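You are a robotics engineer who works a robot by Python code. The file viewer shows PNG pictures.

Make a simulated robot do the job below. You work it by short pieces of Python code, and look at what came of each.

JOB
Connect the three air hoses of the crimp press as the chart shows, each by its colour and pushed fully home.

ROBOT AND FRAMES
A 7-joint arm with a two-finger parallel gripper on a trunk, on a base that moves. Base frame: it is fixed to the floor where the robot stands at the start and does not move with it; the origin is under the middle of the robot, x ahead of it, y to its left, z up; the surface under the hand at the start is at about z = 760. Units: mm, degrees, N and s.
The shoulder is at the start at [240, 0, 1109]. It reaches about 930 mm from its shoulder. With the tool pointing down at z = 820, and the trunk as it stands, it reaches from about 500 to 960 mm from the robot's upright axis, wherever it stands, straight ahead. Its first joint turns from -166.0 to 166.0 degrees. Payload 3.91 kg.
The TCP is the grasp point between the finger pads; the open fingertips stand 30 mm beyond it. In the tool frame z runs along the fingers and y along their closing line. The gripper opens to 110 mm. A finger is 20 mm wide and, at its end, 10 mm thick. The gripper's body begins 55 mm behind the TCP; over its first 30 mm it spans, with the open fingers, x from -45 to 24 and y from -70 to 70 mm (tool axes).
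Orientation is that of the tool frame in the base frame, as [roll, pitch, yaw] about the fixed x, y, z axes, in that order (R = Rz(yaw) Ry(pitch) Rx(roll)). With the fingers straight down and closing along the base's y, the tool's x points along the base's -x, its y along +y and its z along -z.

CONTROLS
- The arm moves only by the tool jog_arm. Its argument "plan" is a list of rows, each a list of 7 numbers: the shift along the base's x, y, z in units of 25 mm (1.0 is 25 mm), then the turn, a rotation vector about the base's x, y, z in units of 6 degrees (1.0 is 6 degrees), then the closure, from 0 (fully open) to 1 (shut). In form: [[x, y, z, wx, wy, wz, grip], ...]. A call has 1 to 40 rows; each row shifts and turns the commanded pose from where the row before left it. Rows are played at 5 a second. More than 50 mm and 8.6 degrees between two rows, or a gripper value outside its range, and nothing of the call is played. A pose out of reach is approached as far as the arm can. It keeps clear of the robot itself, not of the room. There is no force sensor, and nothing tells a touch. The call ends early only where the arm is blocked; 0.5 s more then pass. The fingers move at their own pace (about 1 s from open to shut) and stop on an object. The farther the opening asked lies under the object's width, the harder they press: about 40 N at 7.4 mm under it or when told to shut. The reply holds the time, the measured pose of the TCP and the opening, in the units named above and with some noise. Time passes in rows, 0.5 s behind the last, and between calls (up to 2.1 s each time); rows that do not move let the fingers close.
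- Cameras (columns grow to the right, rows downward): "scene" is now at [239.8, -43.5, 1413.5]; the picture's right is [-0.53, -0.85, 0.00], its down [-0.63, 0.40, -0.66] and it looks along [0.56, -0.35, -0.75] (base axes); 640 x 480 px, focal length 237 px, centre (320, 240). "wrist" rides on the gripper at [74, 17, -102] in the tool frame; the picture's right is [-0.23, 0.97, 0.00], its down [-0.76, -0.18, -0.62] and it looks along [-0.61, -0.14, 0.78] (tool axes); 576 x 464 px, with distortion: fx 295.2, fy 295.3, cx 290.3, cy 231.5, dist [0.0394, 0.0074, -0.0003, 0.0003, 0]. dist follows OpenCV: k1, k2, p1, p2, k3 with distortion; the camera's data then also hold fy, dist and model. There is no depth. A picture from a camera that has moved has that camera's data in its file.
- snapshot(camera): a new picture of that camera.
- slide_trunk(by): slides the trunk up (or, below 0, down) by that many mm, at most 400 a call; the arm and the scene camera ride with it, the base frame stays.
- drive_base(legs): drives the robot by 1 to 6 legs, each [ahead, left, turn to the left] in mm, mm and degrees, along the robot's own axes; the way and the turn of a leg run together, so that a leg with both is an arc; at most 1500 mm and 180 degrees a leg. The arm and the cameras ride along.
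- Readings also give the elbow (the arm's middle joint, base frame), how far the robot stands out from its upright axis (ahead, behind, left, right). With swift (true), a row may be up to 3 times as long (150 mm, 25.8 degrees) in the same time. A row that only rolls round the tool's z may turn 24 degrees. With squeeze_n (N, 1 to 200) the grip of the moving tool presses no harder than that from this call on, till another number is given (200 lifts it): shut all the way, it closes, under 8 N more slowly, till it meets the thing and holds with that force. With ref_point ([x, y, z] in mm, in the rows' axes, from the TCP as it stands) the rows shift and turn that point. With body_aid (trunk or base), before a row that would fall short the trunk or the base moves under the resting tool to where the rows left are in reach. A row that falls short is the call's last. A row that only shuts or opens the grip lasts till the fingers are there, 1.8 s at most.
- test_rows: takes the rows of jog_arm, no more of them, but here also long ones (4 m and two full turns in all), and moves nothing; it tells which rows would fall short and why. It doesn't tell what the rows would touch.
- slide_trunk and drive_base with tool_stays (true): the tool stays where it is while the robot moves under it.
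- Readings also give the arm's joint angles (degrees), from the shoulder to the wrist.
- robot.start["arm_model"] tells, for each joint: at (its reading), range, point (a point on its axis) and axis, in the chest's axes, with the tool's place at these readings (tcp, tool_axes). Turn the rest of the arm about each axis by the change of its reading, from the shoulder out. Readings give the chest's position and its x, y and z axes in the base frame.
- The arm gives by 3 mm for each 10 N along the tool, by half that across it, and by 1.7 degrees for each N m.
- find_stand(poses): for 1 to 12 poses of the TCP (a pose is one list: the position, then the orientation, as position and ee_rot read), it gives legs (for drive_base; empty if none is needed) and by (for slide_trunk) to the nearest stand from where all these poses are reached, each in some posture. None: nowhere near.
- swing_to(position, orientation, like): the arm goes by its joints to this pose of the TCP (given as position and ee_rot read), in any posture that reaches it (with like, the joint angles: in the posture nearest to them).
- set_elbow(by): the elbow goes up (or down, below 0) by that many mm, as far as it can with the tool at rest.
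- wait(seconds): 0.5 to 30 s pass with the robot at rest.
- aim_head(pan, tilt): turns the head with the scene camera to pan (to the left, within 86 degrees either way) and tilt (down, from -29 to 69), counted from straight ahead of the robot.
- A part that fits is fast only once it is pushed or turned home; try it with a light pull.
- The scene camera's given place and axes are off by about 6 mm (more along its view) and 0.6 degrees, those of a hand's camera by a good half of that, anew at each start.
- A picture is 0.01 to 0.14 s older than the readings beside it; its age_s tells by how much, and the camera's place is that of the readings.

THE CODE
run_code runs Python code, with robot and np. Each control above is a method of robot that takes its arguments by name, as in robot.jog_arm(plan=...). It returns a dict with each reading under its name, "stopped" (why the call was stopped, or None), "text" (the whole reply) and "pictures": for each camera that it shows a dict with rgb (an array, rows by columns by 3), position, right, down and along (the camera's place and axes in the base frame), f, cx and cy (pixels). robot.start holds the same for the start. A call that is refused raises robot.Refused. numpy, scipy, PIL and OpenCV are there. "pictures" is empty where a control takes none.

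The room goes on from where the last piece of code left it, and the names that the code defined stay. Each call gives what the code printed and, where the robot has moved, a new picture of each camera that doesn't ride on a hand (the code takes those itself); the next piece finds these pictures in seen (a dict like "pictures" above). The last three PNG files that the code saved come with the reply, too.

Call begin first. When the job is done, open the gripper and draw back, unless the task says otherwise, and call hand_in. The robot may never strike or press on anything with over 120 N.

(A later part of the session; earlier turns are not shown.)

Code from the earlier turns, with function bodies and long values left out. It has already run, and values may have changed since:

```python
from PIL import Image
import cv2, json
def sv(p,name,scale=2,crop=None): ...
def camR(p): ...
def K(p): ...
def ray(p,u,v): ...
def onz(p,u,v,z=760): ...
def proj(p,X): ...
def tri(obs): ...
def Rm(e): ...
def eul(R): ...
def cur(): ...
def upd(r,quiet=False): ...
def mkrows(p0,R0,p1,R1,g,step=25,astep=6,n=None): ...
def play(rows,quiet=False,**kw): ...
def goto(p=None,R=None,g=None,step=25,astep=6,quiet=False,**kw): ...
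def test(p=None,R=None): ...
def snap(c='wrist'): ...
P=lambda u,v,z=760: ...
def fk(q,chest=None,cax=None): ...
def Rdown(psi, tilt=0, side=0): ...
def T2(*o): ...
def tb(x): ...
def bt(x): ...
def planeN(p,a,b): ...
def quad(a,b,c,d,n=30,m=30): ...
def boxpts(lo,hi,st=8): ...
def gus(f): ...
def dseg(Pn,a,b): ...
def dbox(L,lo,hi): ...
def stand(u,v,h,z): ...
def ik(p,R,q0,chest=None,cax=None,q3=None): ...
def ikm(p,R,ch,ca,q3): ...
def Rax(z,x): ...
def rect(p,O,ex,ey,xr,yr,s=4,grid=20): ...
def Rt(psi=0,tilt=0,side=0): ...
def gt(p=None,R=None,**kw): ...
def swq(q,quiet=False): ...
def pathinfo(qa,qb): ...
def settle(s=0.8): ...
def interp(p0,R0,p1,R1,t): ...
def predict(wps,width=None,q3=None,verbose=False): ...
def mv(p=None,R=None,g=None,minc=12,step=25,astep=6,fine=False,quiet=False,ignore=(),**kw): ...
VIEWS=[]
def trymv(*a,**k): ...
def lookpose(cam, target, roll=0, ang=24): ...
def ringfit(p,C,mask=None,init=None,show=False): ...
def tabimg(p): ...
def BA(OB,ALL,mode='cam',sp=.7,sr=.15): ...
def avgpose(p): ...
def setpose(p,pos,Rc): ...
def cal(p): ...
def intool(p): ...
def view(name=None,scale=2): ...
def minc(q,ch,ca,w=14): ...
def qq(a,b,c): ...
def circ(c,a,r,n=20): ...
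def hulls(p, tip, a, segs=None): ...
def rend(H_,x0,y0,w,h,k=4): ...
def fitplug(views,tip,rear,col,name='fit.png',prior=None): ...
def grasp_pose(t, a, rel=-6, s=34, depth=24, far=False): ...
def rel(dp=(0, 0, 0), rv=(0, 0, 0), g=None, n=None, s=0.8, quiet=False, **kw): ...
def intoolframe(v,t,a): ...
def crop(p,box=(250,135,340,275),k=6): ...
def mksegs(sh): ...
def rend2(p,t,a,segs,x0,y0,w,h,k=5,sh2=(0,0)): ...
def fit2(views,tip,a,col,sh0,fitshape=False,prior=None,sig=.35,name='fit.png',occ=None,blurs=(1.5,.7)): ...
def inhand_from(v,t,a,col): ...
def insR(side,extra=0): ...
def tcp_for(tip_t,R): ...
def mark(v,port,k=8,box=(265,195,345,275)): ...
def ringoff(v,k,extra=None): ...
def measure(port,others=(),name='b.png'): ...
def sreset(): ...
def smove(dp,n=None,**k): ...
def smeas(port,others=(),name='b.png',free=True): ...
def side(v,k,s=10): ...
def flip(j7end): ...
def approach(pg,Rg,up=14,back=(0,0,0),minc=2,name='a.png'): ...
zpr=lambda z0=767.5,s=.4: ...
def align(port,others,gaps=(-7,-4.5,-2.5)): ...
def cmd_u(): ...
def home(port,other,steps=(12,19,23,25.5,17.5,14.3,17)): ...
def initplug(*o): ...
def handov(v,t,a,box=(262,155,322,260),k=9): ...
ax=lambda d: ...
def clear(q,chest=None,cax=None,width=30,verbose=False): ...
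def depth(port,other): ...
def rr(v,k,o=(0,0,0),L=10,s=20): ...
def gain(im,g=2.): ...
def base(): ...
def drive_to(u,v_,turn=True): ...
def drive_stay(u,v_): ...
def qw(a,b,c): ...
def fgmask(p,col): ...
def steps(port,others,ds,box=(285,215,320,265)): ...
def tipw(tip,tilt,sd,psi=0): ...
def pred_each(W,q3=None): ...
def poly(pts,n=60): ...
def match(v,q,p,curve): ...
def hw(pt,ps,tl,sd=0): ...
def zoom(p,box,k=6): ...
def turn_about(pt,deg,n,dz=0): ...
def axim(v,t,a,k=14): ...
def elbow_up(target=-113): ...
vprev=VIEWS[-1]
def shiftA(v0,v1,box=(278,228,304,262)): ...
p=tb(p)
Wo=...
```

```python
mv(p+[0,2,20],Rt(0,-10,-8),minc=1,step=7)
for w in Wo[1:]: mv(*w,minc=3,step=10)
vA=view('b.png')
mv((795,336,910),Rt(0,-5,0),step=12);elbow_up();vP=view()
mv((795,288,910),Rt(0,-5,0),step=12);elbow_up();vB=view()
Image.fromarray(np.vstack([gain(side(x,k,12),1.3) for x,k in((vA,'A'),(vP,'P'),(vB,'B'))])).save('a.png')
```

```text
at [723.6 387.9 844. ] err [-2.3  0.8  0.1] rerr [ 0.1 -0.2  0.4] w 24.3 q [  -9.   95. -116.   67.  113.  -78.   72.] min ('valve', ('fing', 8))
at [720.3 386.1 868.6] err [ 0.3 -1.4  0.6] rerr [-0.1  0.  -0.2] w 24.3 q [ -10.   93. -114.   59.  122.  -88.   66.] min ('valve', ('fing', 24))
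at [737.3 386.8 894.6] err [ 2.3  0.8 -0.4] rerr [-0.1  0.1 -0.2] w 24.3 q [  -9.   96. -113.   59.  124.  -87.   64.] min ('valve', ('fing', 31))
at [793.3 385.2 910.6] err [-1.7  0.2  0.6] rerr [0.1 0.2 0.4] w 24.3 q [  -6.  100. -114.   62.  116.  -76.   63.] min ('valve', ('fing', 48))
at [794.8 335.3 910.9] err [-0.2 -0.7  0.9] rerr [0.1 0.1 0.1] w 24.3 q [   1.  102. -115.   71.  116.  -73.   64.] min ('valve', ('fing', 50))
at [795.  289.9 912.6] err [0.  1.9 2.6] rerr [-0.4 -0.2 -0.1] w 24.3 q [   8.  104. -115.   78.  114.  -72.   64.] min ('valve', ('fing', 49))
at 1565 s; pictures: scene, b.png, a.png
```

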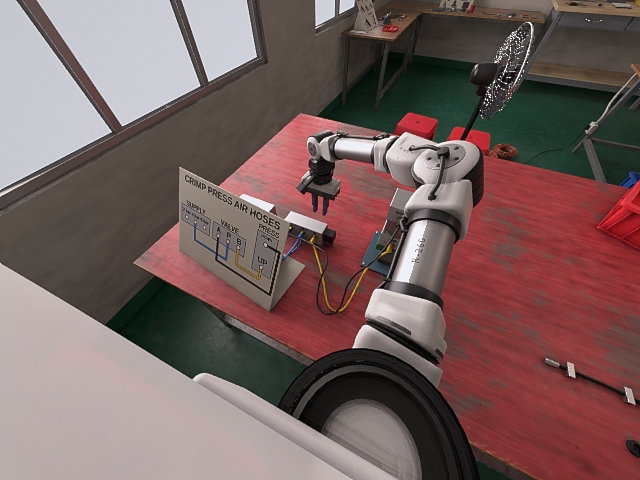

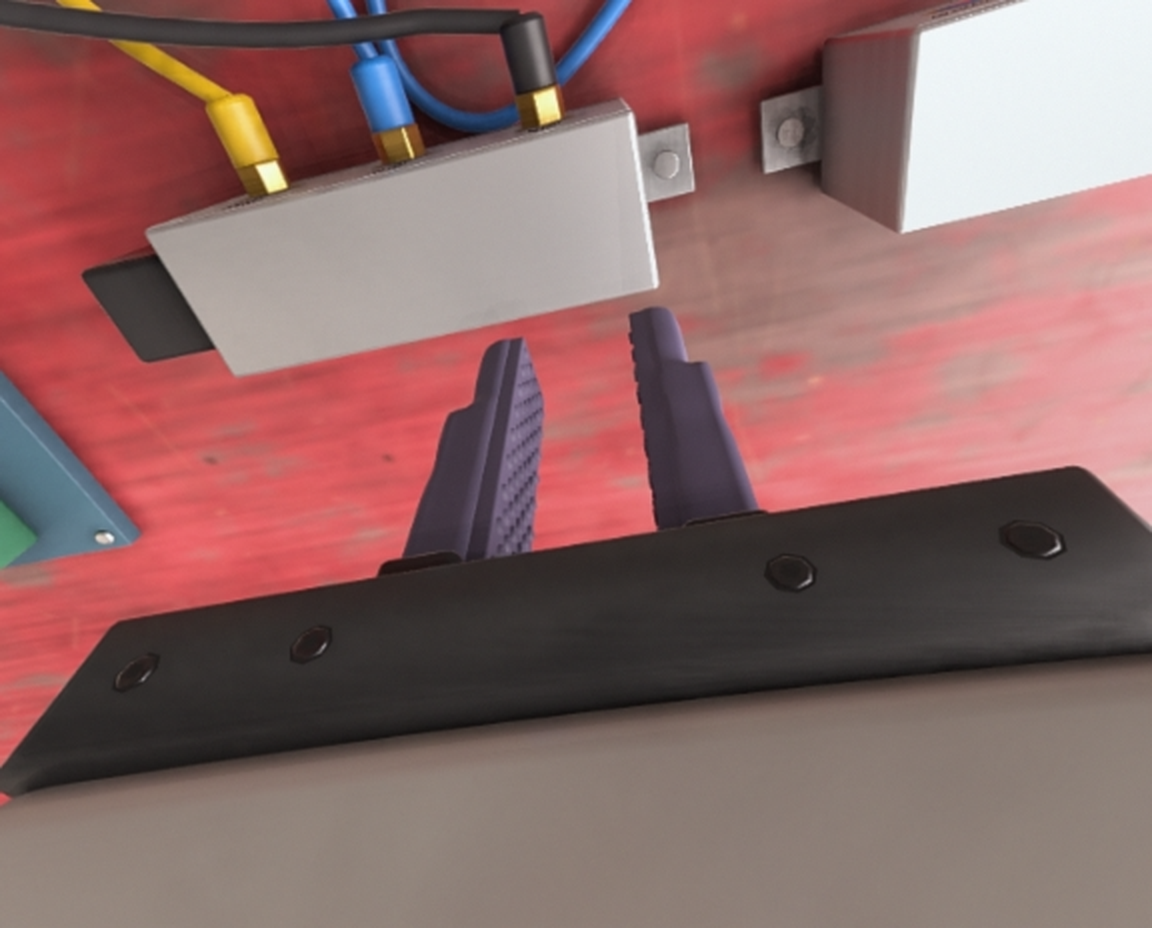

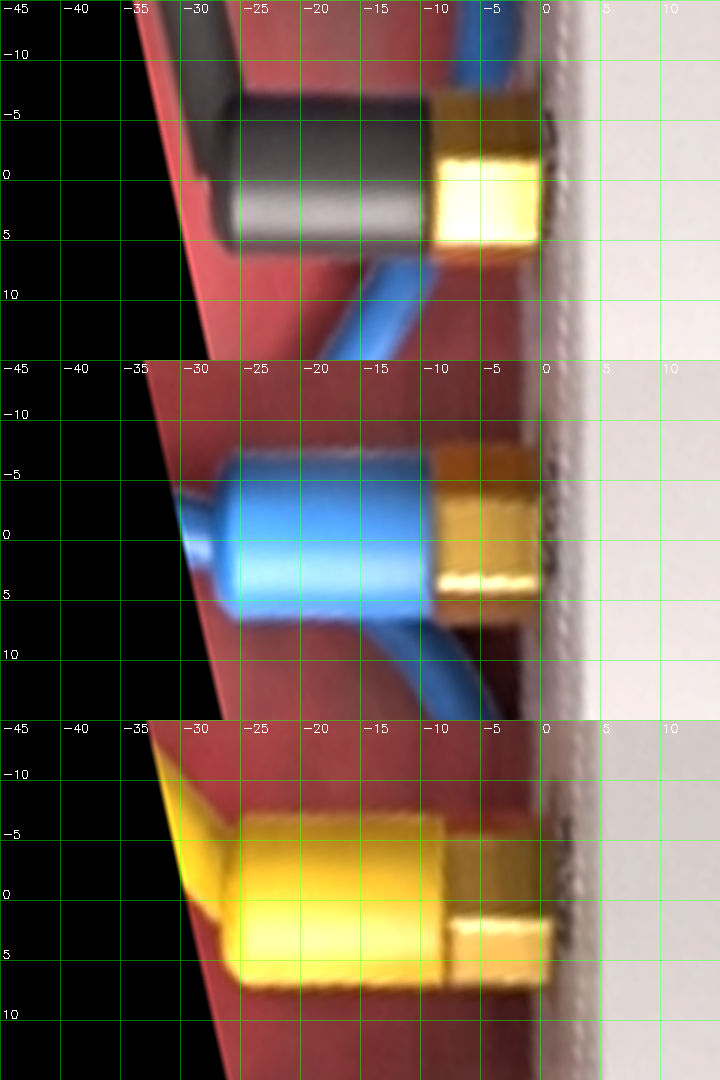

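```python
Wc=[(np.array([790,290,960.]),Rt(0,-10,0)),(np.array([765,470,960.]),Rt(0,-20,0))]
pred_each(Wc)
Wp=[(np.array([790,290,980.]),Rt(0,-10,0)),(np.array([790,250,1090.]),Rt(0,-10,0)),(np.array([790,150,1100.]),Rt(0,-18,0))]
pred_each(Wp)
```

```text
[790. 290. 960.] {'chart': ('cam', 91), 'press': ('fore', 122), 'valve': ('fing', 66), 'supply': ('fing', 187), 'table': ('body', 210)} 0.0 [   7.  108. -115.   75.  124.  -77.   59.]
[765. 470. 960.] {'chart': ('elbow', 79), 'press': ('elbow', 143), 'valve': ('fing', 96), 'supply': ('fing', 96), 'table': ('body', 229)} 0.0 [ -32.   93. -115.   15.  129. -100.   48.]
[790. 290. 980.] {'chart': ('cam', 90), 'press': ('fore', 120), 'valve': ('fing', 64), 'supply': ('fing', 186), 'table': ('body', 209)} 0.0 [   7.  110. -115.   75.  126.  -78.   58.]
[ 790.  250. 1090.] {'chart': ('cam', 122), 'press': ('body', 132), 'valve': ('fing', 129), 'supply': ('fing', 221), 'table': ('body', 271)} 0.0 [  12.  123. -115.   76.  137.  -84.   52.]
[ 790.  150. 1100.] {'chart': ('fing', 176), 'press': ('fing', 66), 'valve': ('fing', 228), 'supply': ('fing', 322), 'table': ('body', 369)} 0.0 [  23.  124. -114.   78.  142.  -91.   43.]
at 1565 s; pictures: none, as the robot has not moved
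```

```python
mv(*Wc[0]);mv((770,425,955),Rt(10,-15,0));v4=view('b.png')
mv((790,300,985),Rt(0,-10,0));elbow_up(-108)
mv((790,260,1080),Rt(0,-10,0));mv((795,160,1090),Rt(0,-15,0));vU=view('c.png')
Image.fromarray(np.vstack([gain(side(x,k,12),1.3) for x,k in((v4,'4'),(vU,'UP'),(vU,'DOWN'))])).save('a.png')
```

```text
at [788.  288.9 957.5] err [-2.  -1.1 -2.5] rerr [ 0.4  0.2 -0.2] w 24.3 q [   9.  105. -111.   76.  120.  -79.   61.] min ('valve', ('fing', 93))
at [772.2 426.7 956.3] err [2.2 1.7 1.3] rerr [-0.2 -0.5 -0.2] w 24.3 q [ -16.   97. -110.   46.  120.  -91.   49.] min ('chart', ('cam', 82))
at [791.5 299.8 986.1] err [ 1.5 -0.2  1.1] rerr [0.1 0.5 0.2] w 24.3 q [   7.  106. -109.   73.  121.  -82.   60.] min ('chart', ('cam', 120))
at [ 788.7  260.8 1080. ] err [-1.3  0.8 -0. ] rerr [ 0.  -0.2  0.1] w 24.3 q [ 14. 110. -98.  76. 120. -92.  61.] min ('press', ('body', 145))
at [ 792.3  158.9 1086.1] err [-2.7 -1.1 -3.9] rerr [-0.2 -0.1  0.1] w 24.3 q [ 27. 111. -96.  80. 123. -97.  53.] min ('press', ('fing', 64))
at 1576 s; pictures: scene, b.png, c.png, a.png
```

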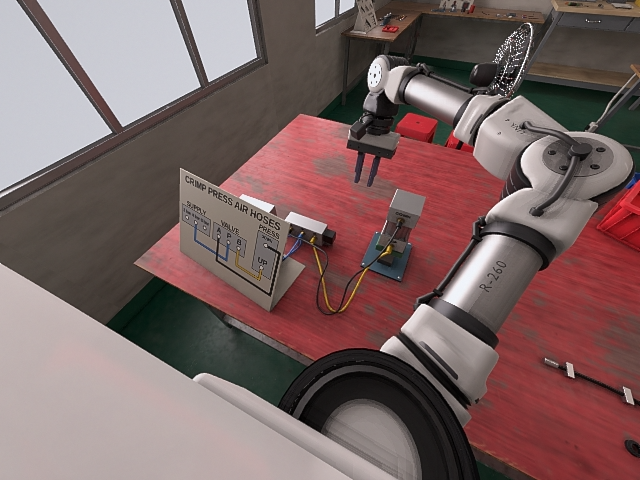

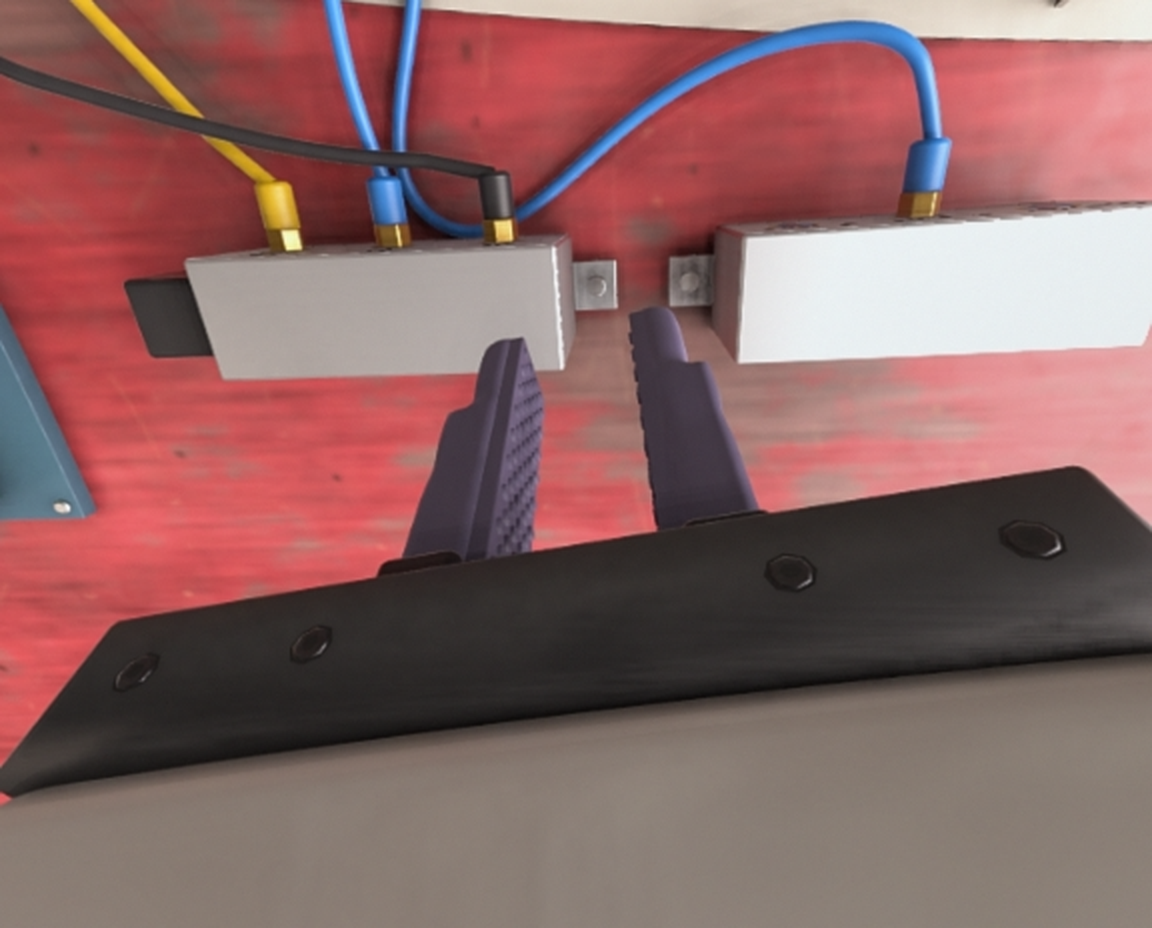

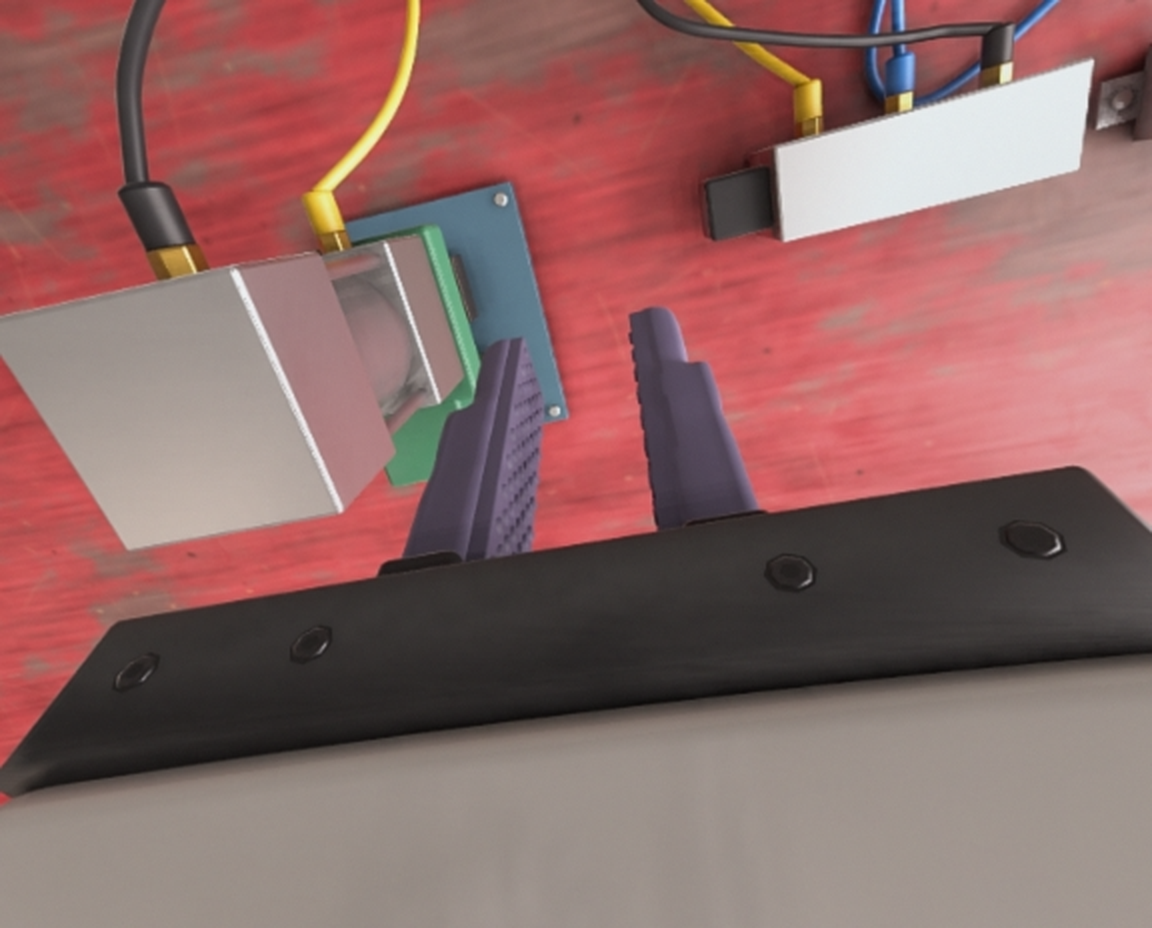

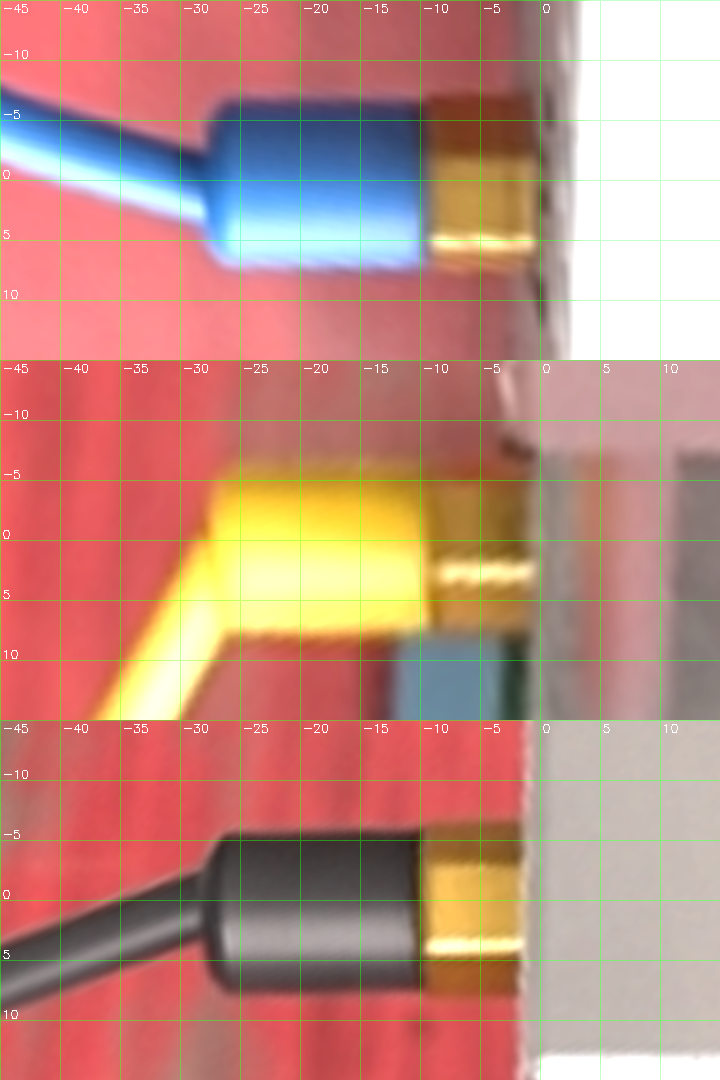

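```python
mv((775,160,1090),Rt(0,-15,0));vU=view()
Image.fromarray(np.vstack([gain(side(x,k,12),1.3) for x,k in((vU,'UP'),(vU,'DOWN'))])).save('a.png')
Wb=[(np.array([700,160,1110.]),Rt(0,-5,0)),(np.array([620,130,1150.]),Rt(0,5,0))]
pred_each(Wb)
```

```text
at [ 775.8  158.7 1090.2] err [ 0.8 -1.3  0.2] rerr [ 0.3  0.2 -0.5] w 24.3 q [ 29. 111. -95.  84. 124. -96.  56.] min ('press', ('fing', 66))
[ 700.  160. 1110.] {'chart': ('fing', 140), 'press': ('fing', 72), 'valve': ('fing', 245), 'supply': ('fing', 382), 'table': ('body', 369)} 0.0 [ 39. 124. -92. 107. 127. -81.  64.]
[ 620.  130. 1150.] {'chart': ('fing', 140), 'press': ('fing', 92), 'valve': ('fing', 272), 'supply': ('fing', 402), 'table': ('body', 401)} 0.0 [ 55. 124. -72. 125. 123. -82.  76.]
at 1578 s; pictures: scene, a.png
```

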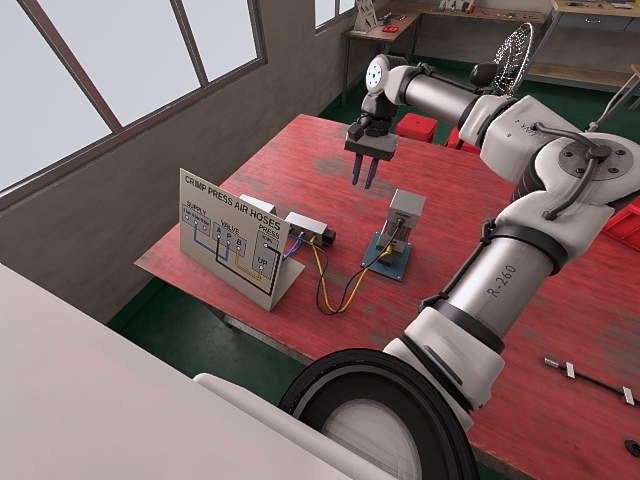

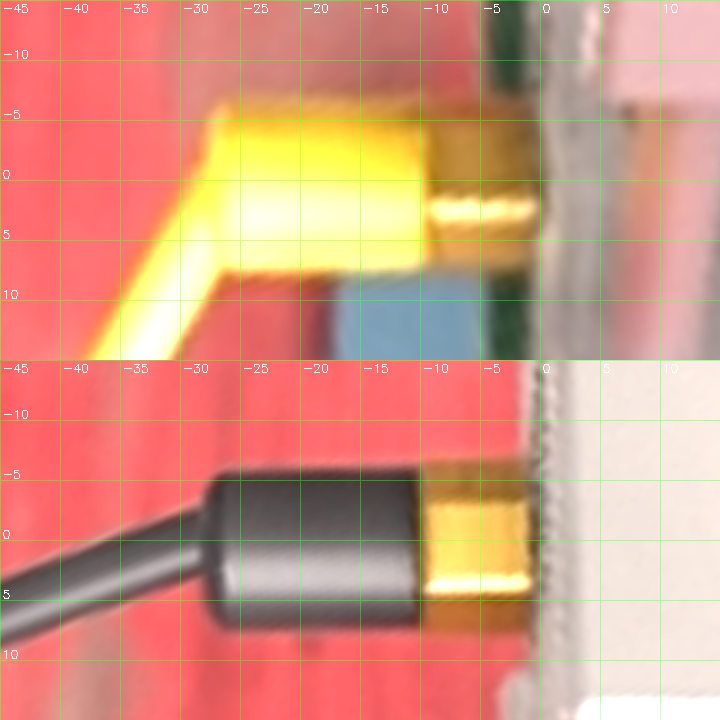

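```python
mv(*Wb[0]);mv((630,165,1140),Rt(0,0,0));rel(g=0,n=5)
robot.wait(seconds=3)
s=snap('scene');v=view('b.png')
im=s['rgb'].astype(np.uint8).copy();k=5;b=(165,155,435,330)
c=crop(s,b,k).copy()
for P in [(455,293,762),(603,273,1023),(650,690,1023),(500,709,762),(647,274,762)]:
    uv=proj(s,bt(np.array(P,float)))[0];cv2.circle(c,tuple(int(x) for x in((uv-b[:2]+.5)*k)),6,(0,255,0),1)
Image.fromarray(c).save('a.png')
```

```text
at [ 701.1  160.5 1111.4] err [1.1 0.5 1.4] rerr [ 0.1 -0.2  0.3] w 24.3 q [ 38. 110. -82. 106. 116. -93.  71.] min ('press', ('fing', 83))
at [ 631.6  164.4 1141.3] err [ 1.6 -0.6  1.3] rerr [-0.3  0.2 -0.2] w 24.3 q [ 42. 111. -72. 119. 117. -95.  83.] min ('chart', ('fing', 123))
at [ 631.6  164.4 1141.3] w 109.7 stop None q [ 42. 111. -72. 119. 117. -95.  83.] min ('chart', ('fing', 97))
at 1588 s; pictures: scene, b.png, a.png
```

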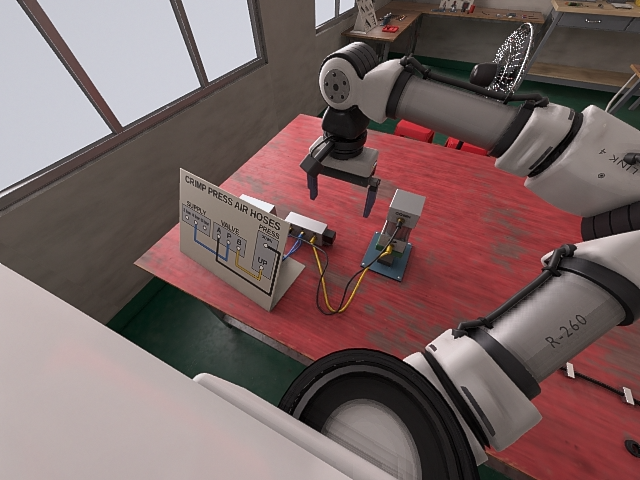

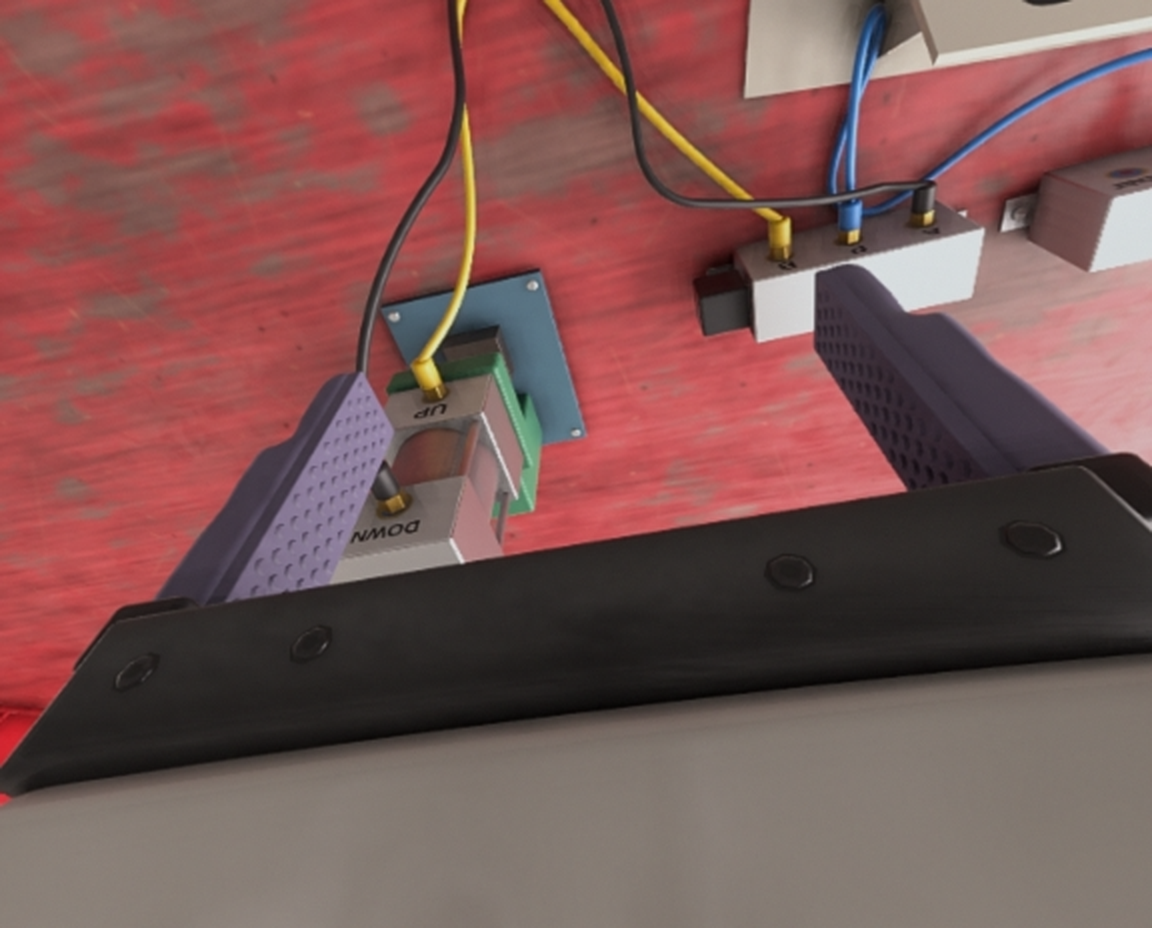

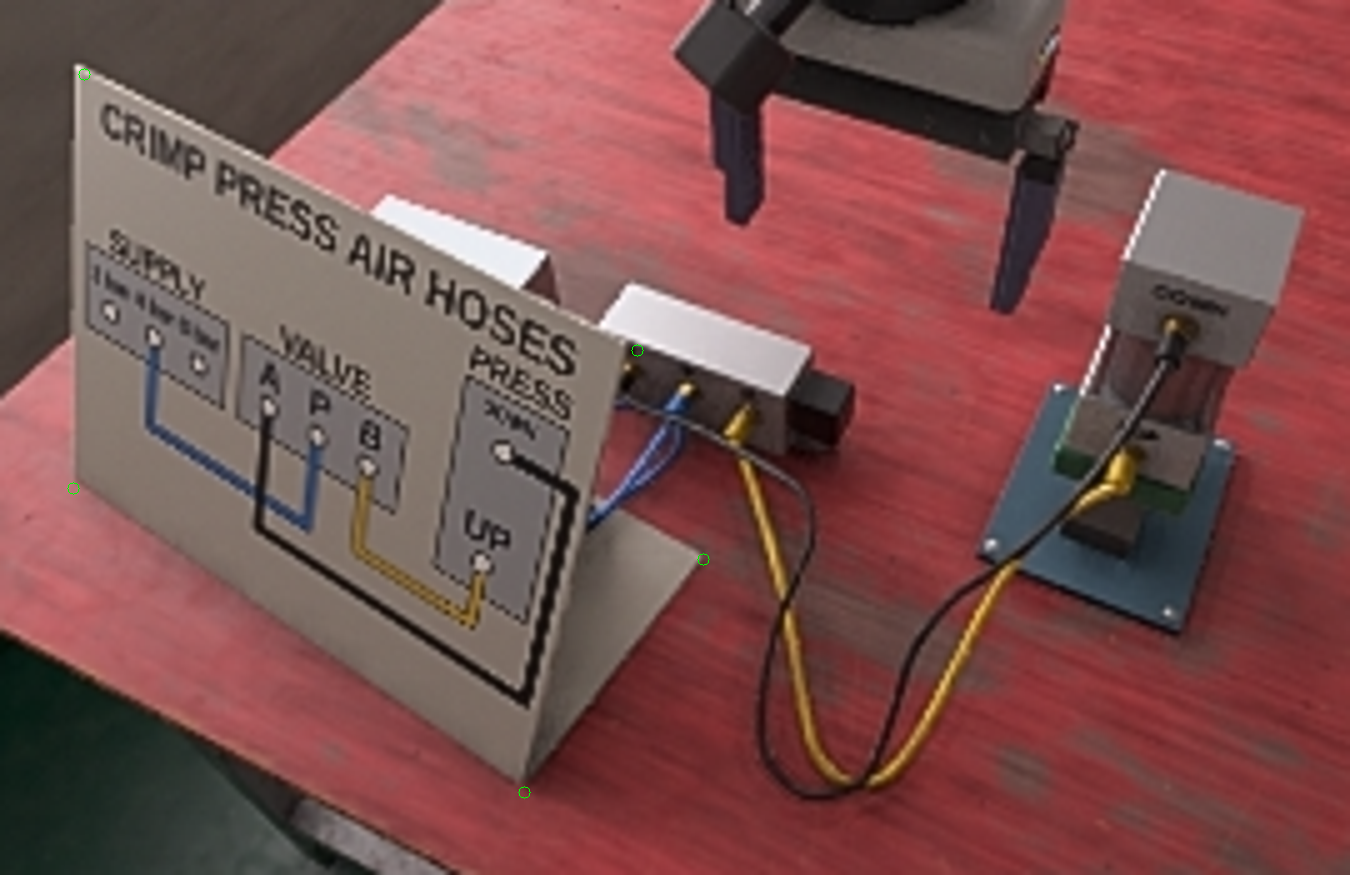

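Request:
hand_in()

```text
Handed in.
```

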